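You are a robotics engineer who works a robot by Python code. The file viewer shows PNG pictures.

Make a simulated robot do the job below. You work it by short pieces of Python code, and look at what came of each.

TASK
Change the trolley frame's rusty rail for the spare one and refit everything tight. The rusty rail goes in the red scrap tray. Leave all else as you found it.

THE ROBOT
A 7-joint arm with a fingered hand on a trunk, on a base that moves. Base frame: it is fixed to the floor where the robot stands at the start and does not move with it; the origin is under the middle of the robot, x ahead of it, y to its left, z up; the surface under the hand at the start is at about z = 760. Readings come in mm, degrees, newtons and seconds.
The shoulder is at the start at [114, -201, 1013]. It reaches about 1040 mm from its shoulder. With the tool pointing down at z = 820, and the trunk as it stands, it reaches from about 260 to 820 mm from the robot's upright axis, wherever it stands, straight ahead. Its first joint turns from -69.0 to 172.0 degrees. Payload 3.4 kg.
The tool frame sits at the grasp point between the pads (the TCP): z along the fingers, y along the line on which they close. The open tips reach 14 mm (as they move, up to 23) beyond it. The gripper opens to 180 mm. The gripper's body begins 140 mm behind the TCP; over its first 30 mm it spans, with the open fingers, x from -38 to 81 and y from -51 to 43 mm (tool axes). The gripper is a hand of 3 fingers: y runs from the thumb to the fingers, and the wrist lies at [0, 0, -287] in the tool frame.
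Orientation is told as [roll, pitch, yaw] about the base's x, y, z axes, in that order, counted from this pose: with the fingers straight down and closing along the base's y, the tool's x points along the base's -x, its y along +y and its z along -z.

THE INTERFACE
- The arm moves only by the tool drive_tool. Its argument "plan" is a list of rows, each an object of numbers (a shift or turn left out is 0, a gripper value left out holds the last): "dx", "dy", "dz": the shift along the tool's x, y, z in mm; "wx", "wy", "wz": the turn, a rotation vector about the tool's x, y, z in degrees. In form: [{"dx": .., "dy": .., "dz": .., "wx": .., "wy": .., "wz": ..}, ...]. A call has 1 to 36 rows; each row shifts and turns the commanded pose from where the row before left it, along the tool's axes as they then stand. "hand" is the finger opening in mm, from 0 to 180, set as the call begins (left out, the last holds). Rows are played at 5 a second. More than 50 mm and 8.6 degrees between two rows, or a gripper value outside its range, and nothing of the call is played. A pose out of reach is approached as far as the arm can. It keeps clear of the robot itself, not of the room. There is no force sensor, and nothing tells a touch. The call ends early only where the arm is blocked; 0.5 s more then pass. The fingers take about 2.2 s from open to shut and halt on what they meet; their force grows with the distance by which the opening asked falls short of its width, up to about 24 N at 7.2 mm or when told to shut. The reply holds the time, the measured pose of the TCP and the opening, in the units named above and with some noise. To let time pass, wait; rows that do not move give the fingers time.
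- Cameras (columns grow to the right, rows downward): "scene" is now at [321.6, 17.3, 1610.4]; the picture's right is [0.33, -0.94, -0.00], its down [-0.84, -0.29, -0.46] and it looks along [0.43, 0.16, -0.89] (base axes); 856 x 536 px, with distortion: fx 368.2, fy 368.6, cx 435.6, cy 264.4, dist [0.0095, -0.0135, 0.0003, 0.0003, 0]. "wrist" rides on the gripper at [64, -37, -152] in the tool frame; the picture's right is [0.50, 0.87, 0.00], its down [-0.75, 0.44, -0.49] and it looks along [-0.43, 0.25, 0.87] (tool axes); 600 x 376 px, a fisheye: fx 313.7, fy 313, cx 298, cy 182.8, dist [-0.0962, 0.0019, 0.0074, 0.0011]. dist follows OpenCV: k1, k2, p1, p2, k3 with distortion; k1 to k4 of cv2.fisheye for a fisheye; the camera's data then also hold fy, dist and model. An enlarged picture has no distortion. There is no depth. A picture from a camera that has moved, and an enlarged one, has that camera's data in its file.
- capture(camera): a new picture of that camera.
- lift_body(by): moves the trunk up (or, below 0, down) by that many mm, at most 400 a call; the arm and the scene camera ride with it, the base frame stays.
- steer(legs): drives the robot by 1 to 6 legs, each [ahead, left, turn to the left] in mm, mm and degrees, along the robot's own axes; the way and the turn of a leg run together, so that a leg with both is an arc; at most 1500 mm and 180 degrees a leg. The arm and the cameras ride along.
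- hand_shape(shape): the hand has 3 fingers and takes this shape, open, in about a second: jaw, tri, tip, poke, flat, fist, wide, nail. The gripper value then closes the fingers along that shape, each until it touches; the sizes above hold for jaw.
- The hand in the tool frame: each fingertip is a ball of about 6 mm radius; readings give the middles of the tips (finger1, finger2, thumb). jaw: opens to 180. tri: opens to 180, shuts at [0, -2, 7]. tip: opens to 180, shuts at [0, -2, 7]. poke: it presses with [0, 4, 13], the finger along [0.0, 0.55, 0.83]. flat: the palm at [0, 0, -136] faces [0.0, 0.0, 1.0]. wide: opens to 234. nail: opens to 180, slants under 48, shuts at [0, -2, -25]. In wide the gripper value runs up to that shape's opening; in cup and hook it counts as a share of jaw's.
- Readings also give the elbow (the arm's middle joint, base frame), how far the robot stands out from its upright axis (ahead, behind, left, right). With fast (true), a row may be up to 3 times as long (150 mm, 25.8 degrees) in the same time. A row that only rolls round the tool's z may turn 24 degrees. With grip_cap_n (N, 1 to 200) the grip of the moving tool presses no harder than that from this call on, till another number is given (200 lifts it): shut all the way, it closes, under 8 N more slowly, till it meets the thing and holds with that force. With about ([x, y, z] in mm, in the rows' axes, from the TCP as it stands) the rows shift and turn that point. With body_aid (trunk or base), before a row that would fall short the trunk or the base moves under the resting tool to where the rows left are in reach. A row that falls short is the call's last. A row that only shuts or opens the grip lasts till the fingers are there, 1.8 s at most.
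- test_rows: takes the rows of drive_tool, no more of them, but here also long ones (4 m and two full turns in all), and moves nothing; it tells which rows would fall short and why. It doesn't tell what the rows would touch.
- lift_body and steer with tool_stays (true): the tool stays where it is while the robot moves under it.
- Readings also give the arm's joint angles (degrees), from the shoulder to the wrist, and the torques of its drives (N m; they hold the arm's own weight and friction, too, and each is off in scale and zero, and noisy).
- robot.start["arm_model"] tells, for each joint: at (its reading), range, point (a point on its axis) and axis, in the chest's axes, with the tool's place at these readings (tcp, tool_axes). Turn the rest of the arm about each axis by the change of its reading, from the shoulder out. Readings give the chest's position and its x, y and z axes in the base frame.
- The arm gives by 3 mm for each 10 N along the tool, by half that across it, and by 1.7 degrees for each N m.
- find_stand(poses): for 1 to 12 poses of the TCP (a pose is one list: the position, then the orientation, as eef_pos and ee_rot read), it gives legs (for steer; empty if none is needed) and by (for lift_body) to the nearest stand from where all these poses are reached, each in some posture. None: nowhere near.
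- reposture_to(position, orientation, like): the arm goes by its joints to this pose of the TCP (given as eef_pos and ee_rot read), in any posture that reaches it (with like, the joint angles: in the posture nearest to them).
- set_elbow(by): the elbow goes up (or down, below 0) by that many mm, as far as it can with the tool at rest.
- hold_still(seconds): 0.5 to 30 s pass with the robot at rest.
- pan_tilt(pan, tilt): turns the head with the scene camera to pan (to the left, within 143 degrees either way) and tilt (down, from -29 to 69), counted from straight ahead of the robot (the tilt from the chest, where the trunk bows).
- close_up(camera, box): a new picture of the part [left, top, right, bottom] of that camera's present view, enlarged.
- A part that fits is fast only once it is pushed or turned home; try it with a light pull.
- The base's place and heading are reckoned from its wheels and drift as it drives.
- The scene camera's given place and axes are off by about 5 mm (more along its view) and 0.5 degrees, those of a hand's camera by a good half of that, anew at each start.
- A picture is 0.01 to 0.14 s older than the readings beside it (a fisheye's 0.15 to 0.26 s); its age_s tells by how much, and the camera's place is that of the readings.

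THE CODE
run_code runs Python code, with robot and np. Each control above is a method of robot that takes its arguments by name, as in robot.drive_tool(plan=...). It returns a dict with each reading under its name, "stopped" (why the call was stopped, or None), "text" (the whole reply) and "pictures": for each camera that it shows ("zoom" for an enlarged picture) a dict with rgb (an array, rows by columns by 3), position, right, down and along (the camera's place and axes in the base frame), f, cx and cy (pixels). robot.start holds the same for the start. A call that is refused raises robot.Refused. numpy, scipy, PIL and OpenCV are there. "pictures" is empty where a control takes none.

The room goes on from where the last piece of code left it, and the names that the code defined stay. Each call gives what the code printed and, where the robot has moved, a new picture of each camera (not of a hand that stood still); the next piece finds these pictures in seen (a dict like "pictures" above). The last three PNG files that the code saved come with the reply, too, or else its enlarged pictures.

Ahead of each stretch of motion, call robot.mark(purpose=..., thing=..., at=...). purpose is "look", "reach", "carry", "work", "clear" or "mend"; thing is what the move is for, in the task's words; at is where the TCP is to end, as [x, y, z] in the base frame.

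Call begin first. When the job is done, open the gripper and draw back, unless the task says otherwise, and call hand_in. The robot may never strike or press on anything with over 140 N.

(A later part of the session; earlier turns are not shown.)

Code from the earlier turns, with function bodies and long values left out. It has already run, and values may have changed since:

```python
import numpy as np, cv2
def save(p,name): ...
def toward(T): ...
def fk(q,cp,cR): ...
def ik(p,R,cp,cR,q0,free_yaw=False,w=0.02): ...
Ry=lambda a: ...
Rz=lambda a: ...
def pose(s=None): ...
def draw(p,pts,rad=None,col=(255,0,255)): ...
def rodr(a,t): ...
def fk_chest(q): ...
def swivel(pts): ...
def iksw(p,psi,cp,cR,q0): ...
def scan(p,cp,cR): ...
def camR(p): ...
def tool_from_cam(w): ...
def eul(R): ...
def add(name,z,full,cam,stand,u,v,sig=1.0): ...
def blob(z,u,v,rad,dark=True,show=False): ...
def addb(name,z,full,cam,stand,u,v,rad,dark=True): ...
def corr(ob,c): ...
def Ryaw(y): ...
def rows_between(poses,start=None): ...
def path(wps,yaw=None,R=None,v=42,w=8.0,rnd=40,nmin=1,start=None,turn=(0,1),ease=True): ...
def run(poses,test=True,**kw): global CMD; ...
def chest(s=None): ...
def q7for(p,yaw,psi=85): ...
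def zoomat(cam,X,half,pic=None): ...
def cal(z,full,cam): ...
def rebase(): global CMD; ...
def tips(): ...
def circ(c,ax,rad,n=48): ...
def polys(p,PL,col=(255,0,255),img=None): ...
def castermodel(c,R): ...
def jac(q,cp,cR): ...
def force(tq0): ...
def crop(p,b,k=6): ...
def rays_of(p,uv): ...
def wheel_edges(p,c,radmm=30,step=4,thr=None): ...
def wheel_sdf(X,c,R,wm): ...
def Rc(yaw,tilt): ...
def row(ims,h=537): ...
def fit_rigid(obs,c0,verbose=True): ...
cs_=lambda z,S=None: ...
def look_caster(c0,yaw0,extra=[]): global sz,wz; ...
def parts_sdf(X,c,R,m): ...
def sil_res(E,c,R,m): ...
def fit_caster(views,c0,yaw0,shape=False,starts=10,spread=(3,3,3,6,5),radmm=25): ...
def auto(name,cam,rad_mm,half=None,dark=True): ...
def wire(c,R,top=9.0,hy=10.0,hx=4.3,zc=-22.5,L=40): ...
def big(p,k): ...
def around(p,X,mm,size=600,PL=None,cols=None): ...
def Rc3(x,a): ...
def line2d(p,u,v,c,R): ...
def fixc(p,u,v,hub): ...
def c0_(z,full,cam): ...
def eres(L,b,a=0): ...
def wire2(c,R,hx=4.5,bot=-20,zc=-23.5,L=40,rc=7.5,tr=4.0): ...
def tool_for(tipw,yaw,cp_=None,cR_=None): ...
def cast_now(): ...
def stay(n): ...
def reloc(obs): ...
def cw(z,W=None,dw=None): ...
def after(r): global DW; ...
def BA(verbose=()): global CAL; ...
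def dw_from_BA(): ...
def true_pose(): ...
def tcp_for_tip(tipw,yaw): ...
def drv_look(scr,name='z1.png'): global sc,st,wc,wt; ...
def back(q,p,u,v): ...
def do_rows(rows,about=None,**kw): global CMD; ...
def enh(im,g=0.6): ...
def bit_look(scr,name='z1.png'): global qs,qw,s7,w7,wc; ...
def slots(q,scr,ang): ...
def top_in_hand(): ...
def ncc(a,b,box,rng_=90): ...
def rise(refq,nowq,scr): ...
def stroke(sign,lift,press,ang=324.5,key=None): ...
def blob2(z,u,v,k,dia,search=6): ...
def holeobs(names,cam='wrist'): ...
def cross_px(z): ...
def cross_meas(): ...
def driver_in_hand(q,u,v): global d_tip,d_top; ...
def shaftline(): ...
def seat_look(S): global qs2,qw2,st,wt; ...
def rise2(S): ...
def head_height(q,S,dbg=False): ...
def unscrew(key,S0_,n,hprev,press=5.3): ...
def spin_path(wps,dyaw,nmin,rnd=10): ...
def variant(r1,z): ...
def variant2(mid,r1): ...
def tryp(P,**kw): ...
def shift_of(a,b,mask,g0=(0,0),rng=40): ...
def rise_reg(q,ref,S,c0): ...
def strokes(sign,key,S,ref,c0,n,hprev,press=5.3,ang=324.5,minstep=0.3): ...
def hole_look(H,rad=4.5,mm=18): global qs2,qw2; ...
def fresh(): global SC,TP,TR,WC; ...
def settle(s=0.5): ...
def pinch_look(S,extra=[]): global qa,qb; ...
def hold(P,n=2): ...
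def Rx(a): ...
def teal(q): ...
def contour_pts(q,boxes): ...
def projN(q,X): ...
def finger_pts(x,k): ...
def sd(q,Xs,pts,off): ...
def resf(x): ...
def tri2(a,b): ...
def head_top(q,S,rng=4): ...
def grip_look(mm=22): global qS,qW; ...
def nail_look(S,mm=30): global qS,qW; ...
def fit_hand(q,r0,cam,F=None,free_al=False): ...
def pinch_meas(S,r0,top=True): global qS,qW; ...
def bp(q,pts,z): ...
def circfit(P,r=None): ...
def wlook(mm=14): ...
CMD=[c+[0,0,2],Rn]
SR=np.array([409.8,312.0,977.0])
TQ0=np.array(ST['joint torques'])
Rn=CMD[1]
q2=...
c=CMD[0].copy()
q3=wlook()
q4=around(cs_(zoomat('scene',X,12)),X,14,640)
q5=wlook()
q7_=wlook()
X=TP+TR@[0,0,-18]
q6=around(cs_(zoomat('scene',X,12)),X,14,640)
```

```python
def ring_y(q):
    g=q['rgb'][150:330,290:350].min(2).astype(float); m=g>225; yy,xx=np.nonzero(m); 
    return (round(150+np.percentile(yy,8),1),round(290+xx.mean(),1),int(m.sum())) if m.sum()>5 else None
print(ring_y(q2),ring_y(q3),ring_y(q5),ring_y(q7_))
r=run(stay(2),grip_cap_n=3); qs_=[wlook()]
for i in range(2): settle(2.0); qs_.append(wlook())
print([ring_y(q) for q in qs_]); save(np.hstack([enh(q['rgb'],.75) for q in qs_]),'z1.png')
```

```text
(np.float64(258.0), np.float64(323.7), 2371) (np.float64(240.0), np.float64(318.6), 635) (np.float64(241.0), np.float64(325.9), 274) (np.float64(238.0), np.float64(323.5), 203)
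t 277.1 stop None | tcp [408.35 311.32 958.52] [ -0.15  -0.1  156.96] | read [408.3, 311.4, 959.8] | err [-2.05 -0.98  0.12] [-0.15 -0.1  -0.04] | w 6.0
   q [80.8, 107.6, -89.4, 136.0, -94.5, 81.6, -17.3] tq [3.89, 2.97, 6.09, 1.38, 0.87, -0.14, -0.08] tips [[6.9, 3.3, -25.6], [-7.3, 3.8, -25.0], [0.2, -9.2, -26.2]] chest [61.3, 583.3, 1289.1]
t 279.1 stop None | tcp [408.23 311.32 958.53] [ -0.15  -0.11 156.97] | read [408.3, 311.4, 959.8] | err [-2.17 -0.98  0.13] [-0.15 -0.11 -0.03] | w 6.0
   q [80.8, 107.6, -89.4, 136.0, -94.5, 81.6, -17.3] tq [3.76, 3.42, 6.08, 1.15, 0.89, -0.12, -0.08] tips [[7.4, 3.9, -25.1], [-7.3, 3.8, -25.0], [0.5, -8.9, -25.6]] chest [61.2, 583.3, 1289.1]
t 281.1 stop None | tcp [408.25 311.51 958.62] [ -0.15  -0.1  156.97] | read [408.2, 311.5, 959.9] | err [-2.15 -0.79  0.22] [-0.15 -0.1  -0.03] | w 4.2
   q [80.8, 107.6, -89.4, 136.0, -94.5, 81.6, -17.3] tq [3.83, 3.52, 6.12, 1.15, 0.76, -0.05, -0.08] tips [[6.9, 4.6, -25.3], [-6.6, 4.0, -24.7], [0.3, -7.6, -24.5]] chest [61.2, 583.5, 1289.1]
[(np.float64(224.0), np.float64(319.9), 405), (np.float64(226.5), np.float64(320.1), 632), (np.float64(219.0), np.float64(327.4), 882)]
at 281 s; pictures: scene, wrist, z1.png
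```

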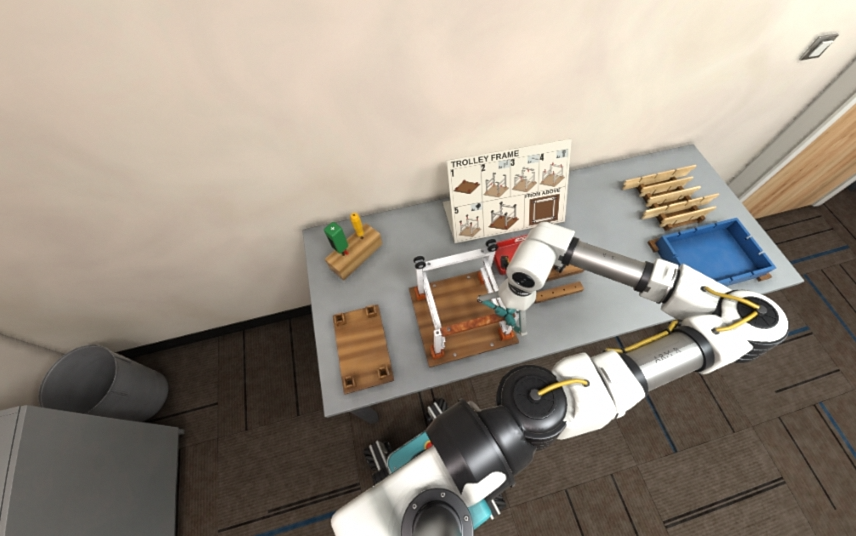

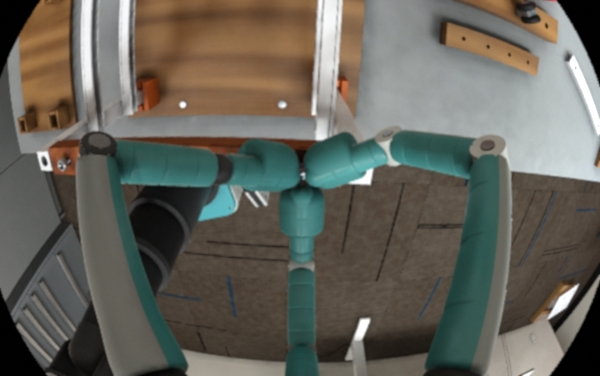

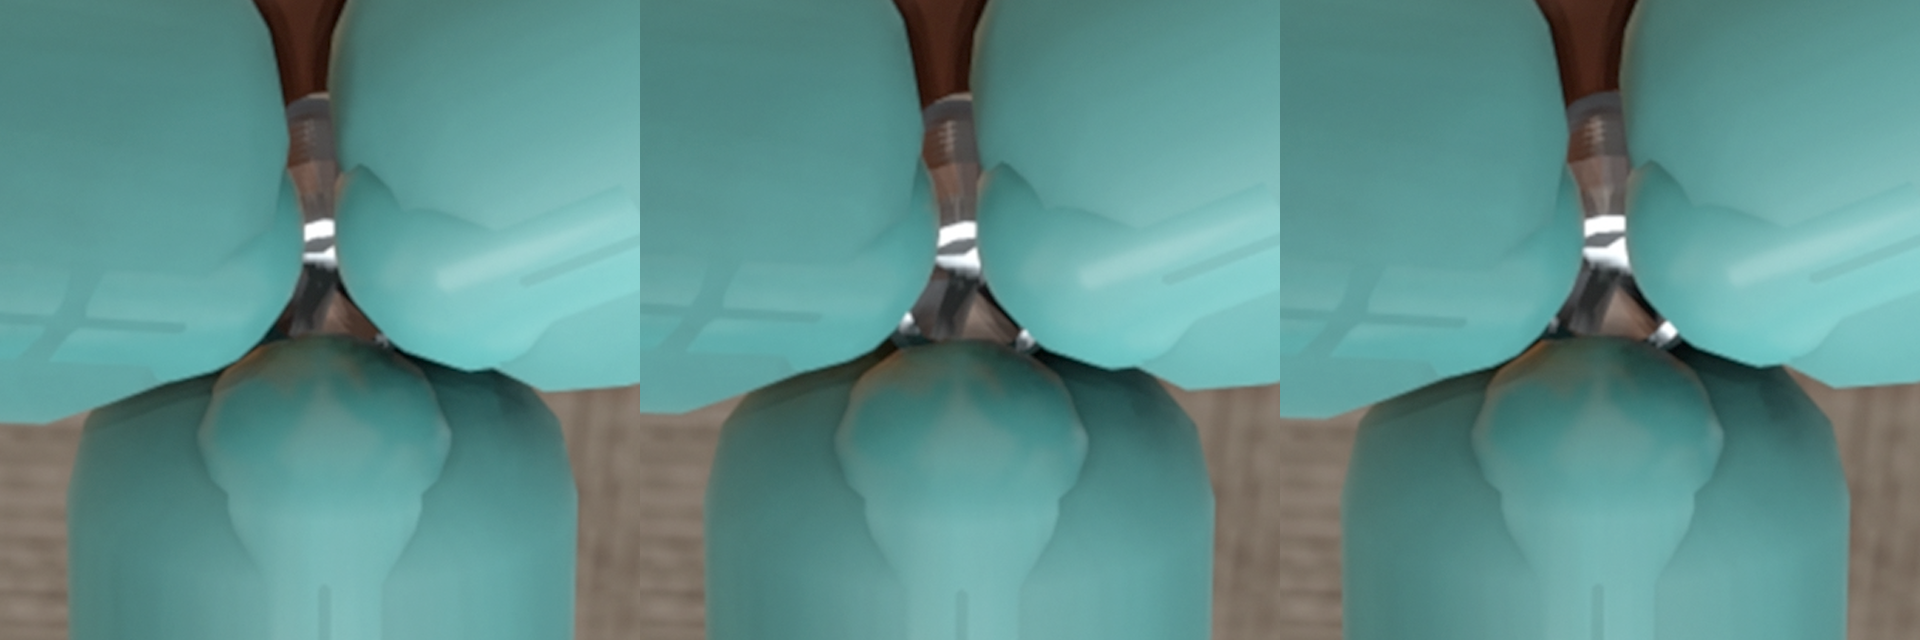

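```python
robot.mark(purpose='mend',thing='right screw',at=[410,312,948])
c=CMD[0].copy()
r=run(hold([(c+[0,0,-z],Rn) for z in (3,6,8.5,10.6)],3),grip_cap_n=4); print(force(TQ0)); q1=wlook(); print(ring_y(q1))
X=TP+TR@[0,0,-18]; q6=around(cs_(zoomat('scene',X,12)),X,14,640)
save(np.hstack([enh(q['rgb'],.75) for q in (q2,q1,q6)]),'z1.png')
```

```text
t 282.6 stop None | tcp [408.51 311.75 952.95] [ -0.18   0.04 156.95] | read [407.7, 309.9, 952.4] | err [-1.89 -0.55  5.15] [-0.18  0.04 -0.05] | w 6.1
   q [81.8, 107.5, -91.5, 135.7, -95.6, 80.8, -17.4] tq [0.79, 3.95, 2.97, -0.13, -0.5, 0.13, -0.15] tips [[5.6, 3.6, -26.7], [-7.3, 3.8, -27.1], [0.2, -8.5, -25.9]] chest [59.7, 584.8, 1289.6]
[  0.73  -1.53 -14.37]
(np.float64(243.0), np.float64(318.4), 418)
at 283 s; pictures: scene, wrist, z1.png
```

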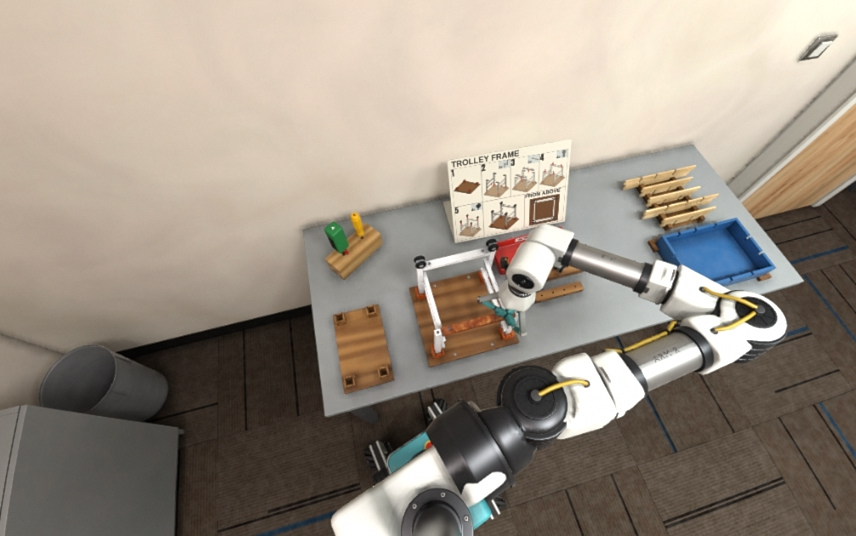

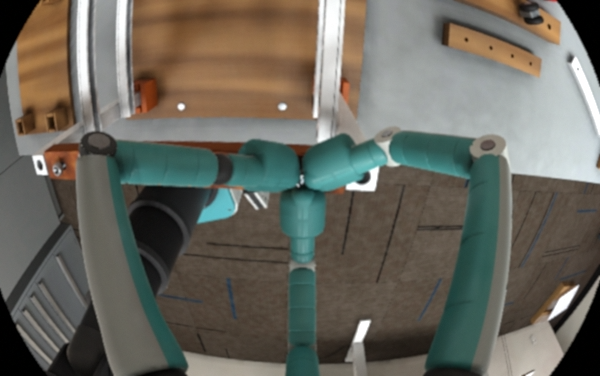

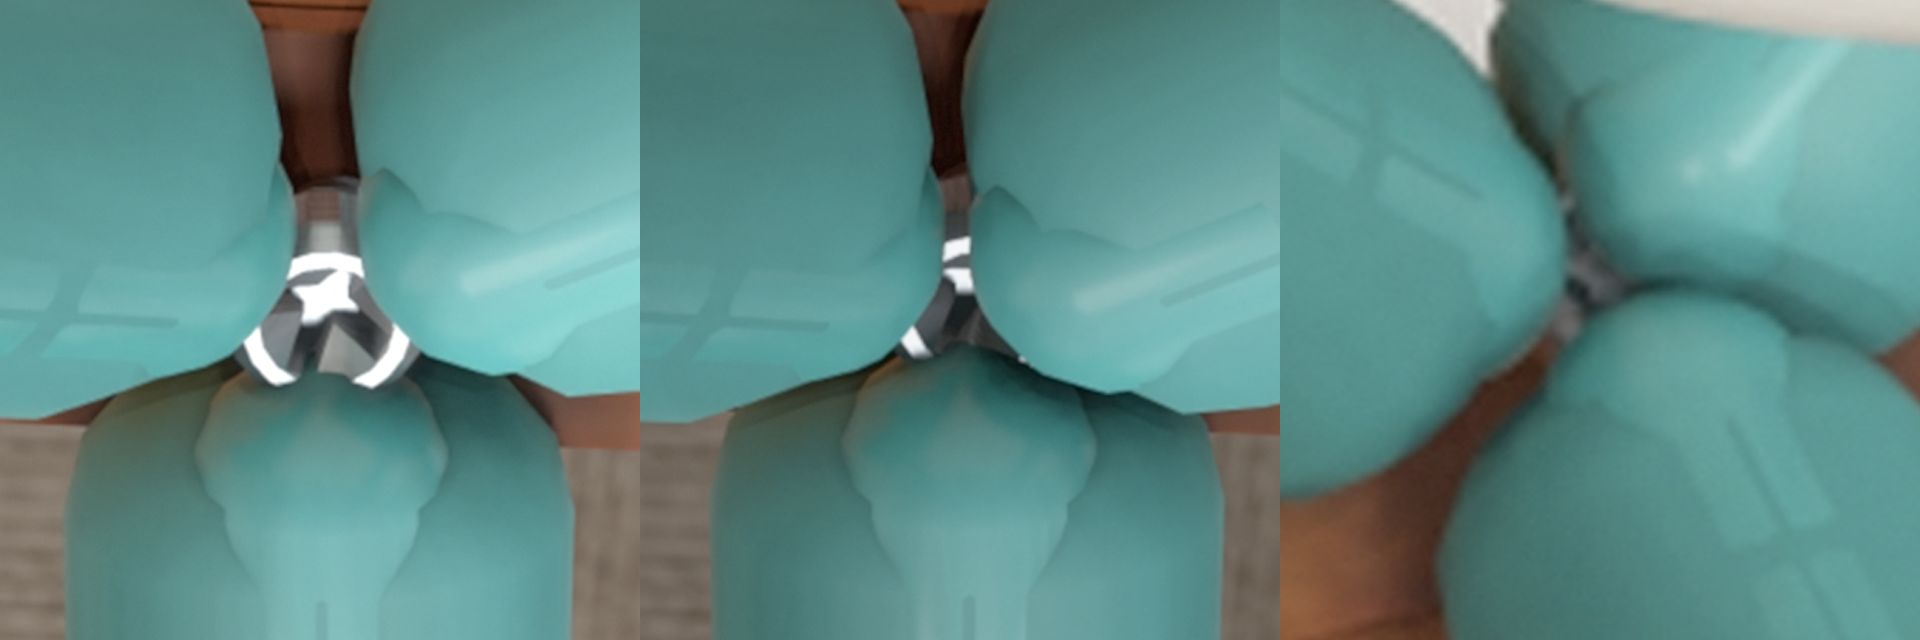

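```python
c=CMD[0]+[0,0,2.2]
robot.mark(purpose='mend',thing='right screw',at=list(c))
r=run([(c,Rn)]*4,hand=13,grip_cap_n=200); print(force(TQ0)); q1=wlook()
r=run(stay(3),hand=0,grip_cap_n=5); print(force(TQ0)); q2=wlook()
robot.mark(purpose='carry',thing='right screw',at=list(c+[0,0,9]))
r=run(hold([(c+[0.4,0.4,2.5],Rn),(c+[0.9,0.8,5],Rn),(c+[1.0,0.9,9],Rn)],2)); print(force(TQ0)); q3=wlook(); print([ring_y(q) for q in (q1,q2,q3)])
save(np.hstack([enh(q['rgb'],.75) for q in (q1,q2,q3)]),'z1.png')
```

```text
t 283.7 stop None | tcp [408.46 310.6  950.57] [ -0.14   0.03 156.85] | read [408.0, 310.7, 951.1] | err [-1.94 -1.7   0.57] [-0.14  0.03 -0.15] | w 13.0
   q [81.6, 107.5, -91.5, 135.7, -95.7, 80.7, -17.4] tq [3.26, 3.57, 5.65, 1.12, 0.33, -0.15, -0.07] tips [[8.9, 4.8, -26.7], [-9.1, 4.2, -26.5], [0.3, -9.7, -27.0]] chest [59.9, 584.8, 1288.3]
[ 0.74 -0.28 -4.22]
t 284.9 stop None | tcp [408.58 310.47 950.96] [ -0.16   0.04 156.83] | read [408.2, 310.6, 951.5] | err [-1.82 -1.83  0.96] [-0.16  0.04 -0.17] | w 9.2
   q [81.7, 107.5, -91.4, 135.7, -95.6, 80.8, -17.4] tq [2.83, 2.58, 5.1, 1.11, 0.45, -0.17, -0.05] tips [[7.1, 3.9, -27.1], [-6.7, 4.0, -26.4], [0.3, -9.7, -27.0]] chest [59.9, 584.5, 1288.3]
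[ 0.29  0.3  -5.87]
t 286.3 stop None | tcp [409.32 313.07 958.17] [ -0.22  -0.1  156.89] | read [409.2, 311.8, 959.0] | err [-2.08 -0.13 -0.83] [-0.22 -0.1  -0.11] | w 7.4
   q [81.9, 107.3, -90.3, 135.9, -94.7, 81.9, -17.1] tq [4.04, 2.8, 6.16, 0.97, 0.76, 0.01, -0.05] tips [[7.6, 3.2, -24.8], [-6.7, 4.0, -26.4], [-0.1, -9.9, -26.6]] chest [61.5, 582.8, 1288.8]
[-0.01 -0.3  -0.79]
[(np.float64(258.5), np.float64(317.1), 2545), (np.float64(255.0), np.float64(314.8), 2234), (np.float64(217.0), np.float64(311.7), 1553)]
at 286 s; pictures: scene, wrist, z1.png
```

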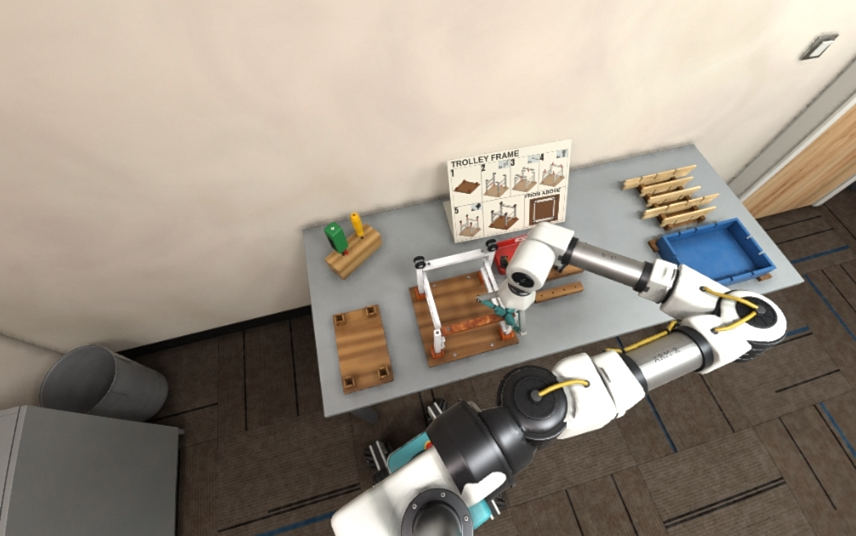

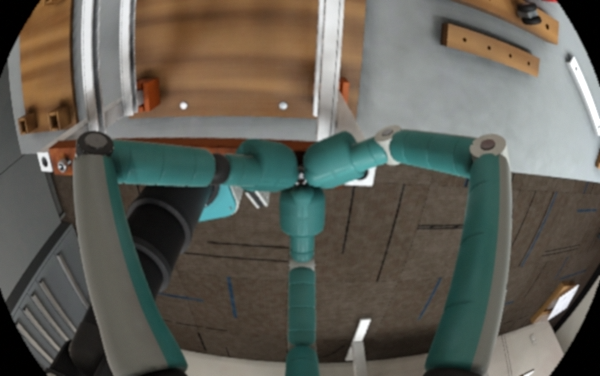

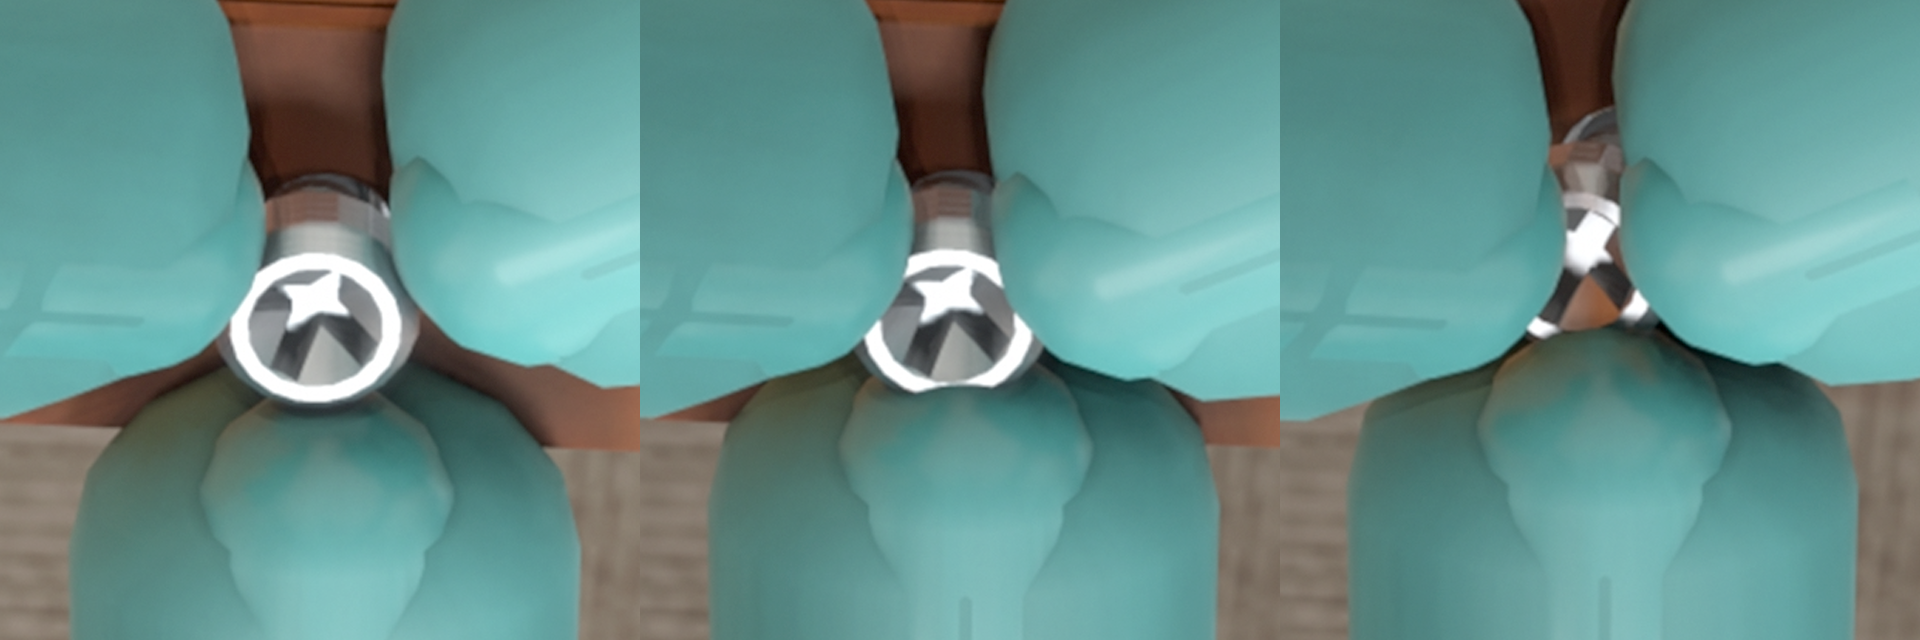

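```python
settle(); print(force(TQ0)); q4=wlook(); print(ring_y(q4))
X=TP+TR@[0,0,-18]; q6=around(cs_(zoomat('scene',X,12)),X,14,640)
save(np.hstack([enh(q['rgb'],.75) for q in (q3,q4,q6)]),'z1.png')
print(fit_hand(around(cs_(zoomat('scene',X,20)),X,30,900),8.7,'scene'))
```

```text
t 286.8 stop None | tcp [409.17 312.98 958.1 ] [ -0.17  -0.1  156.86] | read [409.1, 311.7, 958.9] | err [-2.23 -0.22 -0.9 ] [-0.17 -0.1  -0.14] | w 7.4
   q [81.9, 107.3, -90.3, 135.9, -94.7, 82.0, -17.1] tq [3.41, 2.86, 6.07, 0.98, 0.77, 0.01, -0.1] tips [[7.6, 3.2, -24.8], [-6.8, 3.5, -25.3], [-0.1, -9.9, -26.6]] chest [61.4, 583.0, 1288.8]
[-0.14 -0.22 -1.35]
(np.float64(220.0), np.float64(310.5), 1399)
(array([454.98, 407.88]), array([-0.93, -0.18,  8.18, 73.  ]))
at 287 s; pictures: scene, wrist, z1.png
```

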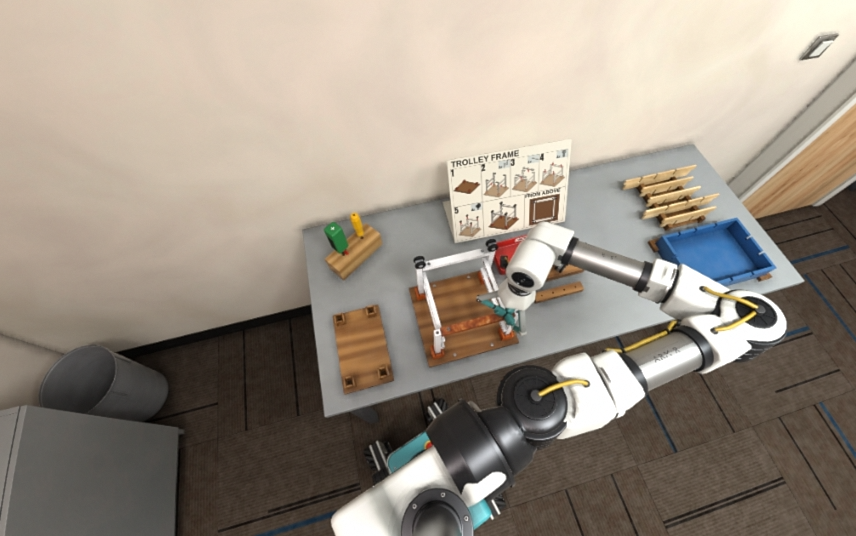

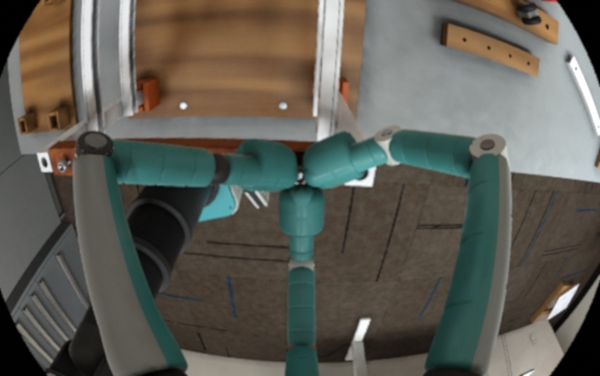

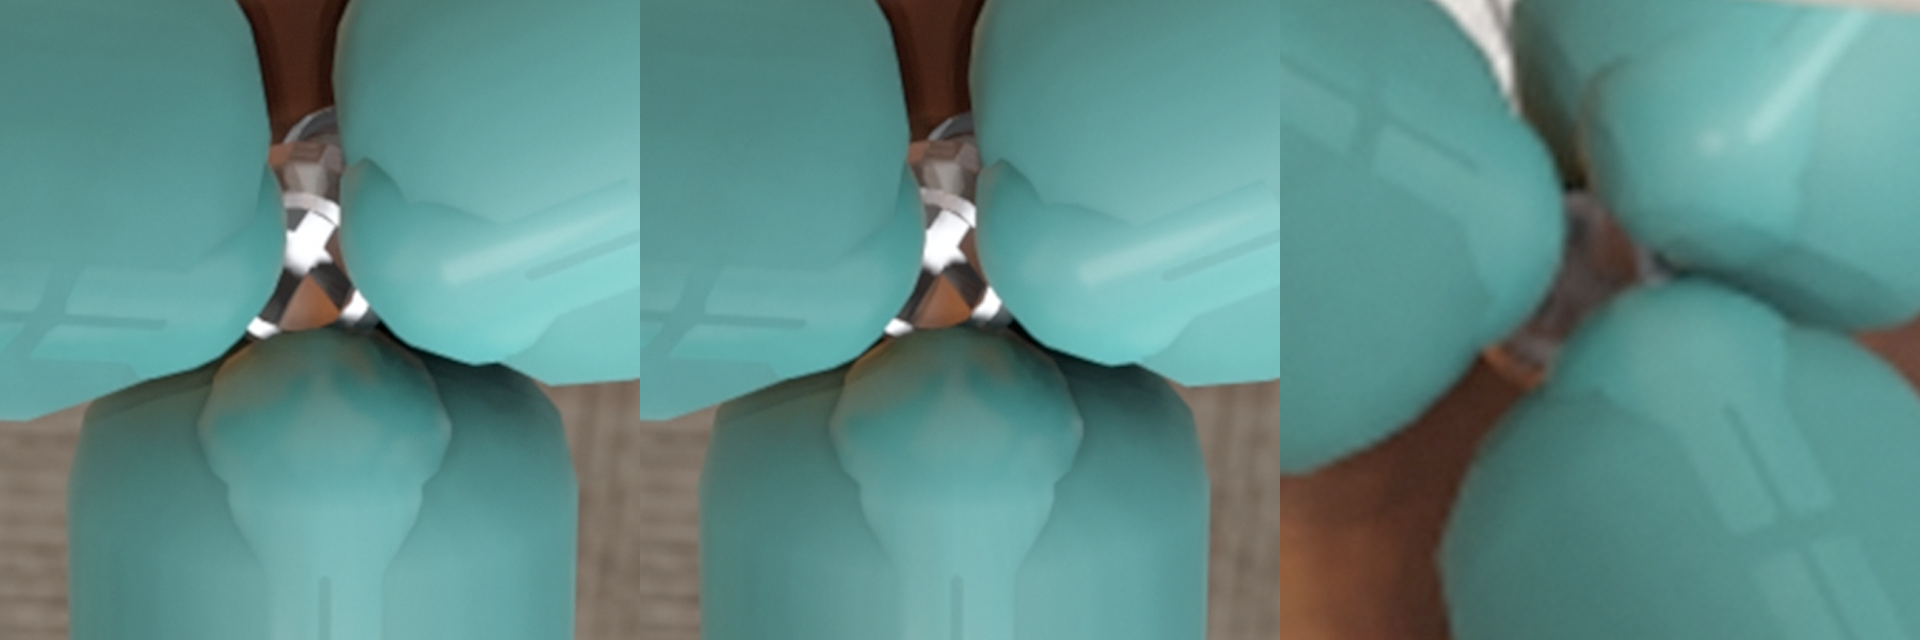

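```python
c=np.array([410.6,312.3,951.3])
robot.mark(purpose='mend',thing='right screw',at=list(c))
r=run([(c+[0.4,0,7],Rn),(c+[0.2,0,6],Rn),(c+[0,0,3],Rn),(c+[0,0,1],Rn)]+[(c,Rn)]*3,hand=15,grip_cap_n=200); print(force(TQ0))
d=pinch_meas(SR,13.7); q1=wlook()
if -4.5<d[2]<-1.2 and np.linalg.norm(d[:2])<0.8:
    r=run(stay(3),hand=0,grip_cap_n=5); settle(); print(force(TQ0)); q2=wlook()
    save(np.hstack([enh(q['rgb'],.75) for q in (q1,q2)]),'z2.png')
```

```text
t 288.7 stop None | tcp [409.65 312.   952.55] [ -0.28  -0.03 156.86] | read [407.6, 309.7, 954.1] | err [-0.95 -0.3   1.25] [-0.28 -0.03 -0.14] | w 14.6
   q [81.4, 107.5, -90.9, 135.6, -95.4, 80.9, -17.5] tq [3.54, 3.52, 5.36, 0.9, 0.64, -0.11, -0.14] tips [[11.2, 6.2, -26.3], [-11.1, 6.4, -25.8], [-0.1, -12.9, -25.8]] chest [60.7, 583.2, 1287.6]
[ 0.05  0.11 -3.81]
fit [ 0.14 -2.47 13.66 77.61] [ 0.34  0.55 12.9  73.01] | balls [410.3  311.27 974.38] 0.56 | top [410.28 312.75 975.96] 0.39 | balls-top [ 0.01 -1.48 -1.58]
at 289 s; pictures: scene, wrist, z1.png
```

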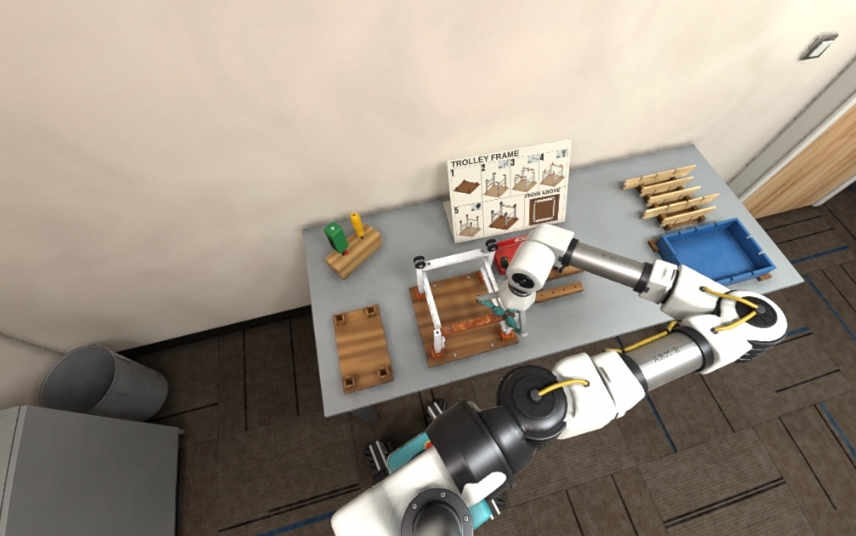

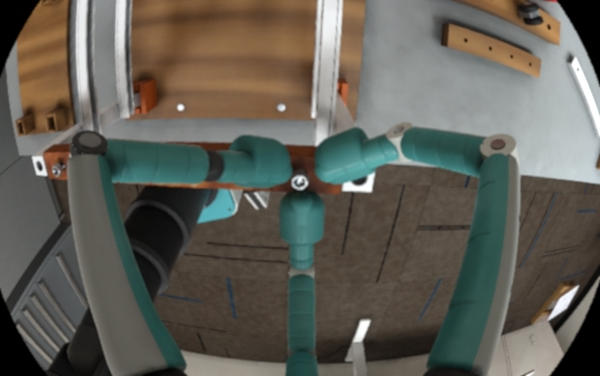

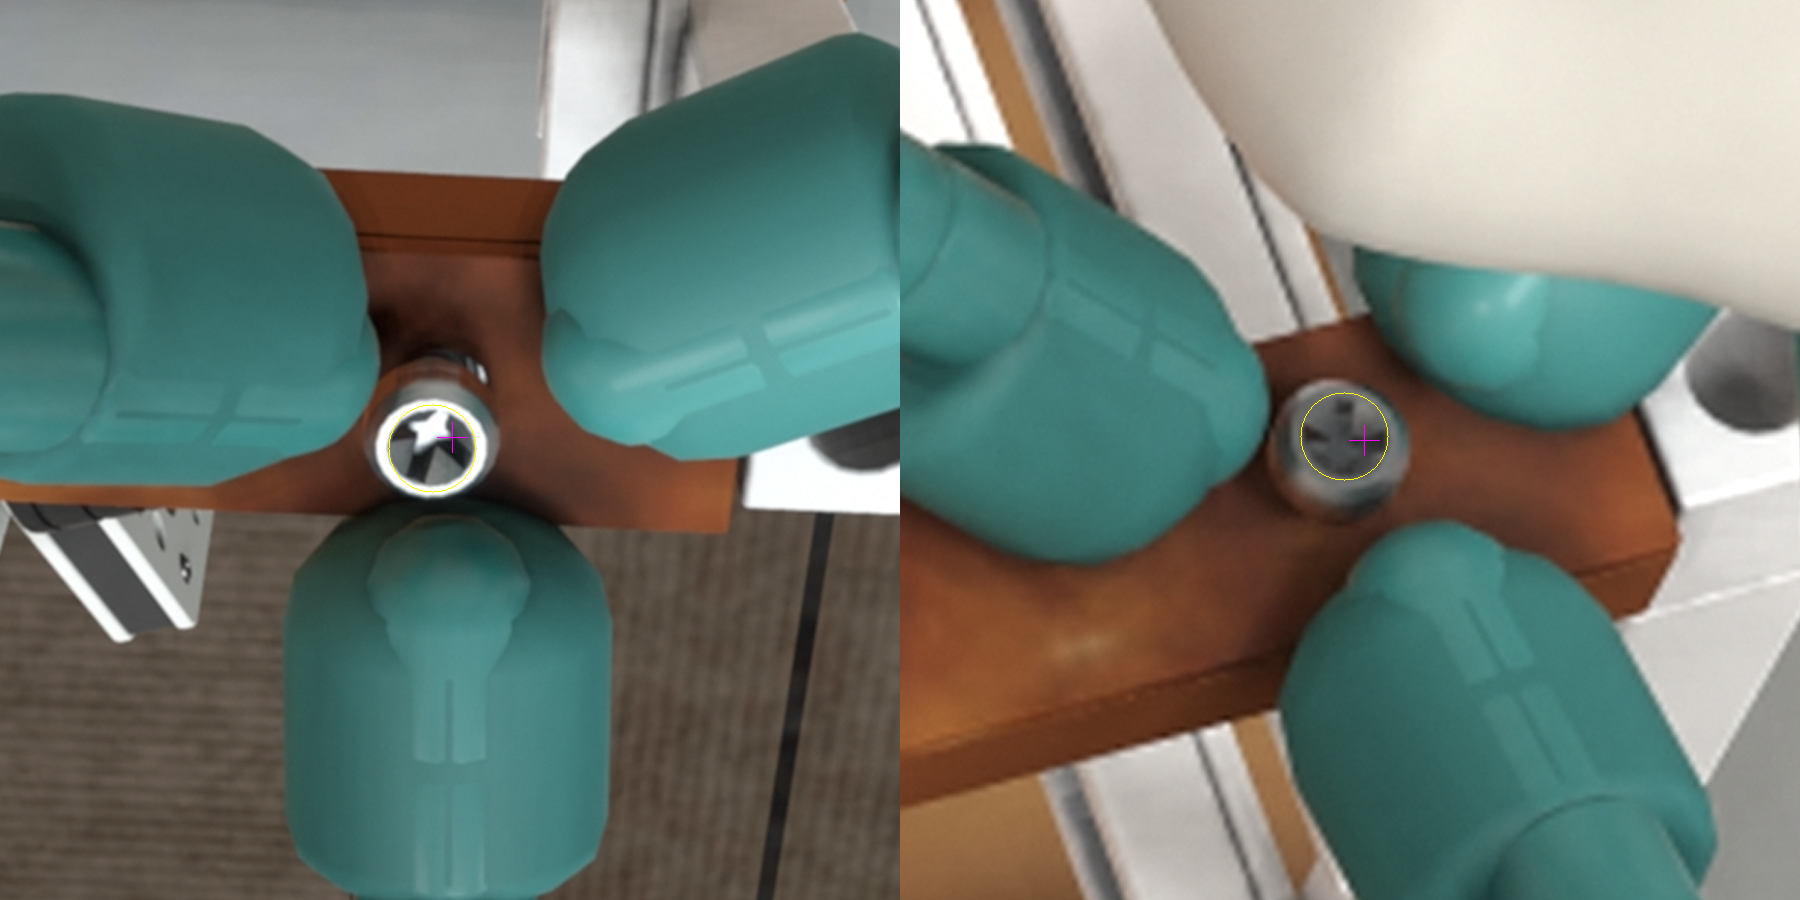

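```python
r=run(stay(3),hand=0,grip_cap_n=5); settle(); print(force(TQ0)); q2=wlook()
c=CMD[0].copy(); r=run([(c+[0,0,1.6],Rn)]*5); print(force(TQ0)); q3=wlook(); print([ring_y(q) for q in (q1,q2,q3)])
save(np.hstack([enh(q['rgb'],.75) for q in (q1,q2,q3)]),'z1.png')
```

```text
t 289.7 stop None | tcp [409.75 312.34 952.21] [ -0.25  -0.06 156.86] | read [407.8, 310.1, 953.8] | err [-0.85  0.04  0.91] [-0.25 -0.06 -0.14] | w 6.3
   q [81.4, 107.4, -91.0, 135.5, -95.4, 80.9, -17.5] tq [2.81, 3.23, 5.26, 0.77, 0.39, 0.1, -0.05] tips [[6.9, 4.3, -25.2], [-7.8, 4.4, -25.0], [-0.4, -9.2, -25.6]] chest [60.8, 583.5, 1287.6]
t 290.2 stop None | tcp [409.74 312.29 952.21] [ -0.23  -0.05 156.85] | read [407.8, 310.1, 953.8] | err [-0.86 -0.01  0.91] [-0.23 -0.05 -0.15] | w 6.3
   q [81.4, 107.4, -91.0, 135.5, -95.4, 80.9, -17.4] tq [2.89, 3.04, 5.29, 0.91, 0.46, 0.07, -0.12] tips [[6.9, 4.3, -25.2], [-7.8, 4.4, -25.0], [-0.4, -9.2, -25.6]] chest [60.8, 583.5, 1287.6]
[-0.04 -0.57 -4.46]
t 291.3 stop None | tcp [408.4  311.26 953.99] [ -0.07  -0.13 156.88] | read [407.8, 309.8, 953.1] | err [-2.2  -1.04  1.09] [-0.07 -0.13 -0.12] | w 6.4
   q [81.3, 107.4, -90.9, 135.6, -95.4, 81.0, -17.4] tq [3.14, 3.11, 5.71, 1.3, 0.76, 0.23, -0.07] tips [[6.9, 4.3, -25.2], [-7.4, 4.2, -25.3], [-0.4, -9.2, -25.6]] chest [61.1, 583.4, 1287.6]
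[-0.8  -0.65 -1.89]
[(np.float64(250.0), np.float64(312.2), 1862), (np.float64(263.0), np.float64(317.9), 2297), (np.float64(247.0), np.float64(315.0), 2193)]
at 291 s; pictures: scene, wrist, z1.png
```

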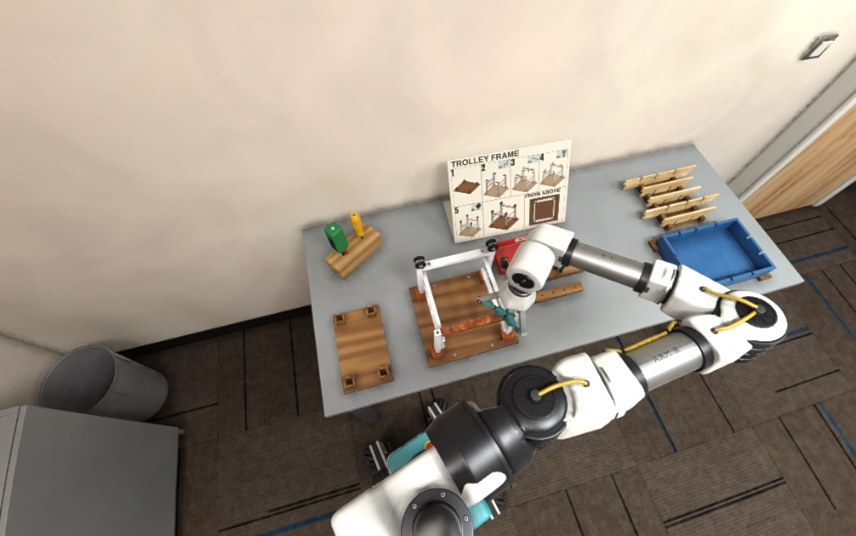

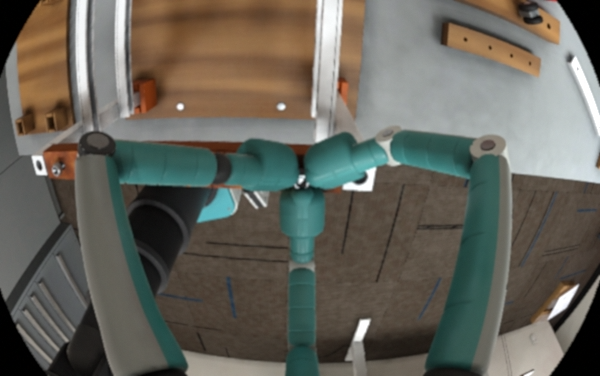

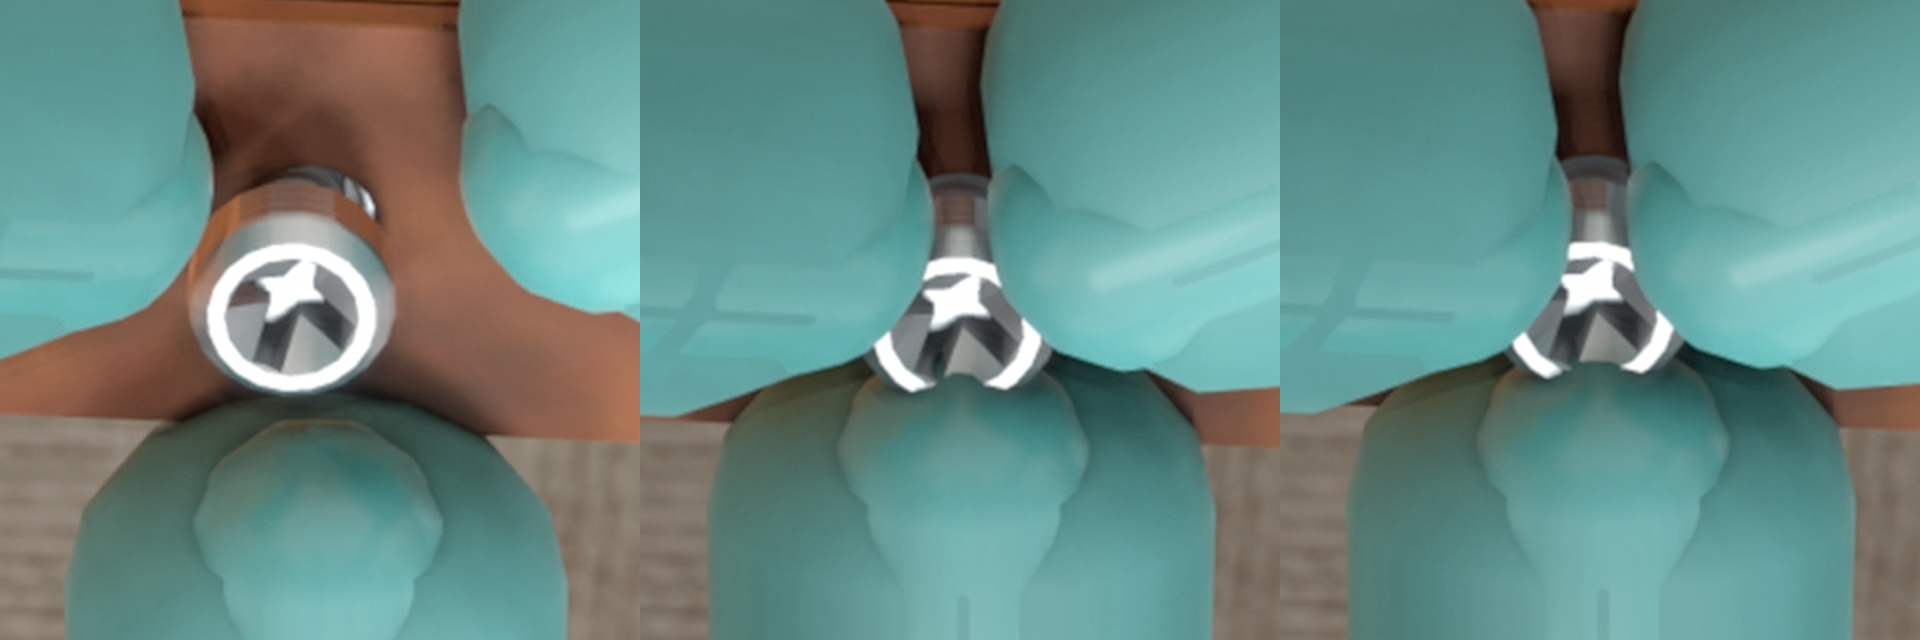

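```python
robot.mark(purpose='carry',thing='right screw',at=list(CMD[0]+[0,0,5]))
c=CMD[0].copy(); r=run(hold([(c+[0.2,0,2.5],Rn),(c+[0.3,0,5],Rn)],3)); print(force(TQ0)); q4=wlook(); print(ring_y(q4))
X=TP+TR@[0,0,-18]; q6=around(cs_(zoomat('scene',X,12)),X,14,640)
save(np.hstack([enh(q['rgb'],.75) for q in (q3,q4,q6)]),'z1.png')
```

```text
t 292.6 stop None | tcp [408.21 310.13 959.58] [ -0.12  -0.14 156.93] | read [408.5, 309.9, 958.7] | err [-2.69 -2.17  1.68] [-0.12 -0.14 -0.07] | w 4.8
   q [81.6, 107.5, -90.0, 135.8, -94.6, 81.8, -17.4] tq [4.16, 3.24, 6.21, 1.16, 0.85, -0.18, -0.08] tips [[6.9, 4.3, -25.2], [-6.0, 2.7, -24.8], [-0.1, -7.2, -25.9]] chest [61.1, 583.0, 1287.6]
[ 0.14  0.37 -0.81]
(np.float64(222.0), np.float64(318.3), 385)
at 293 s; pictures: scene, wrist, z1.png
```

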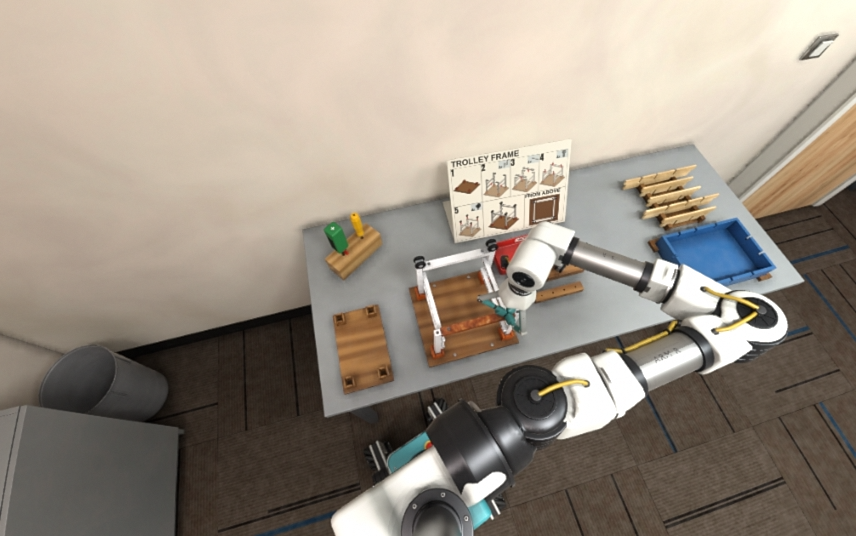

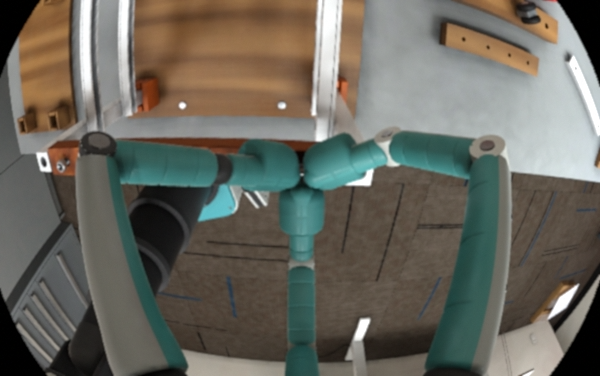

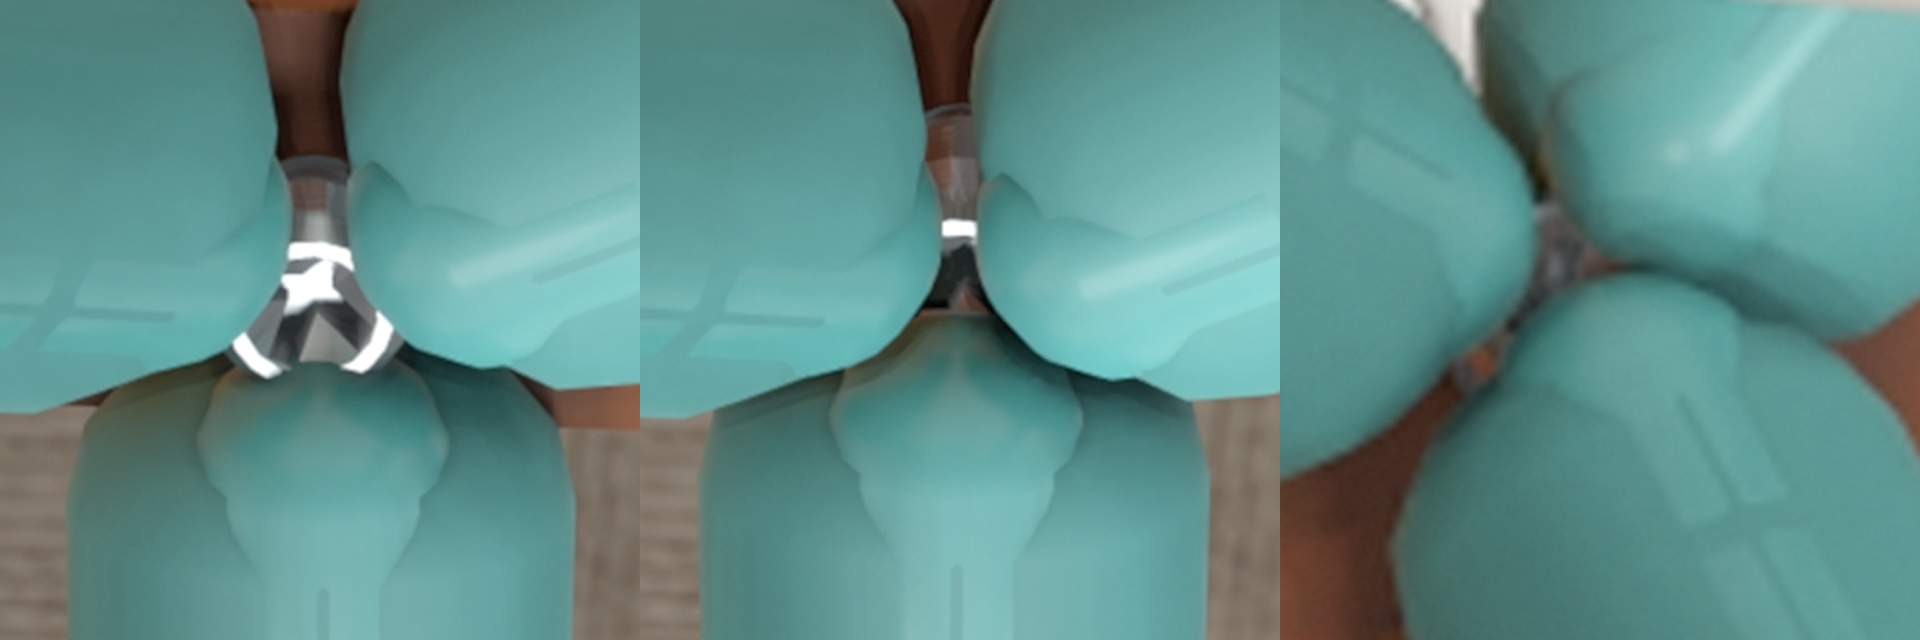

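```python
settle(1.5); q5=wlook(); settle(2.0); q6=wlook(); print([ring_y(q) for q in (q4,q5,q6)])
save(np.hstack([enh(q['rgb'],.75) for q in (q4,q5,q6)]),'z1.png')
```

```text
t 294.1 stop None | tcp [408.32 310.39 959.48] [ -0.11  -0.14 156.94] | read [408.6, 310.1, 958.7] | err [-2.58 -1.91  1.58] [-0.11 -0.14 -0.06] | w 3.8
   q [81.6, 107.5, -90.0, 135.8, -94.6, 81.8, -17.4] tq [3.86, 3.63, 6.05, 1.06, 0.77, 0.0, -0.09] tips [[6.8, 4.5, -23.7], [-7.3, 2.7, -25.6], [0.5, -5.7, -26.7]] chest [61.2, 583.0, 1287.6]
t 296.1 stop None | tcp [408.32 310.31 959.48] [ -0.11  -0.14 156.93] | read [408.6, 310.1, 958.7] | err [-2.58 -1.99  1.58] [-0.11 -0.14 -0.07] | w 3.8
   q [81.6, 107.5, -90.0, 135.8, -94.6, 81.8, -17.4] tq [3.65, 3.31, 6.15, 1.14, 0.78, -0.02, -0.08] tips [[6.8, 4.5, -23.7], [-7.3, 2.7, -25.6], [0.5, -5.7, -26.7]] chest [61.1, 583.0, 1287.6]
[(np.float64(222.0), np.float64(318.3), 385), None, None]
at 296 s; pictures: scene, wrist, z1.png
```

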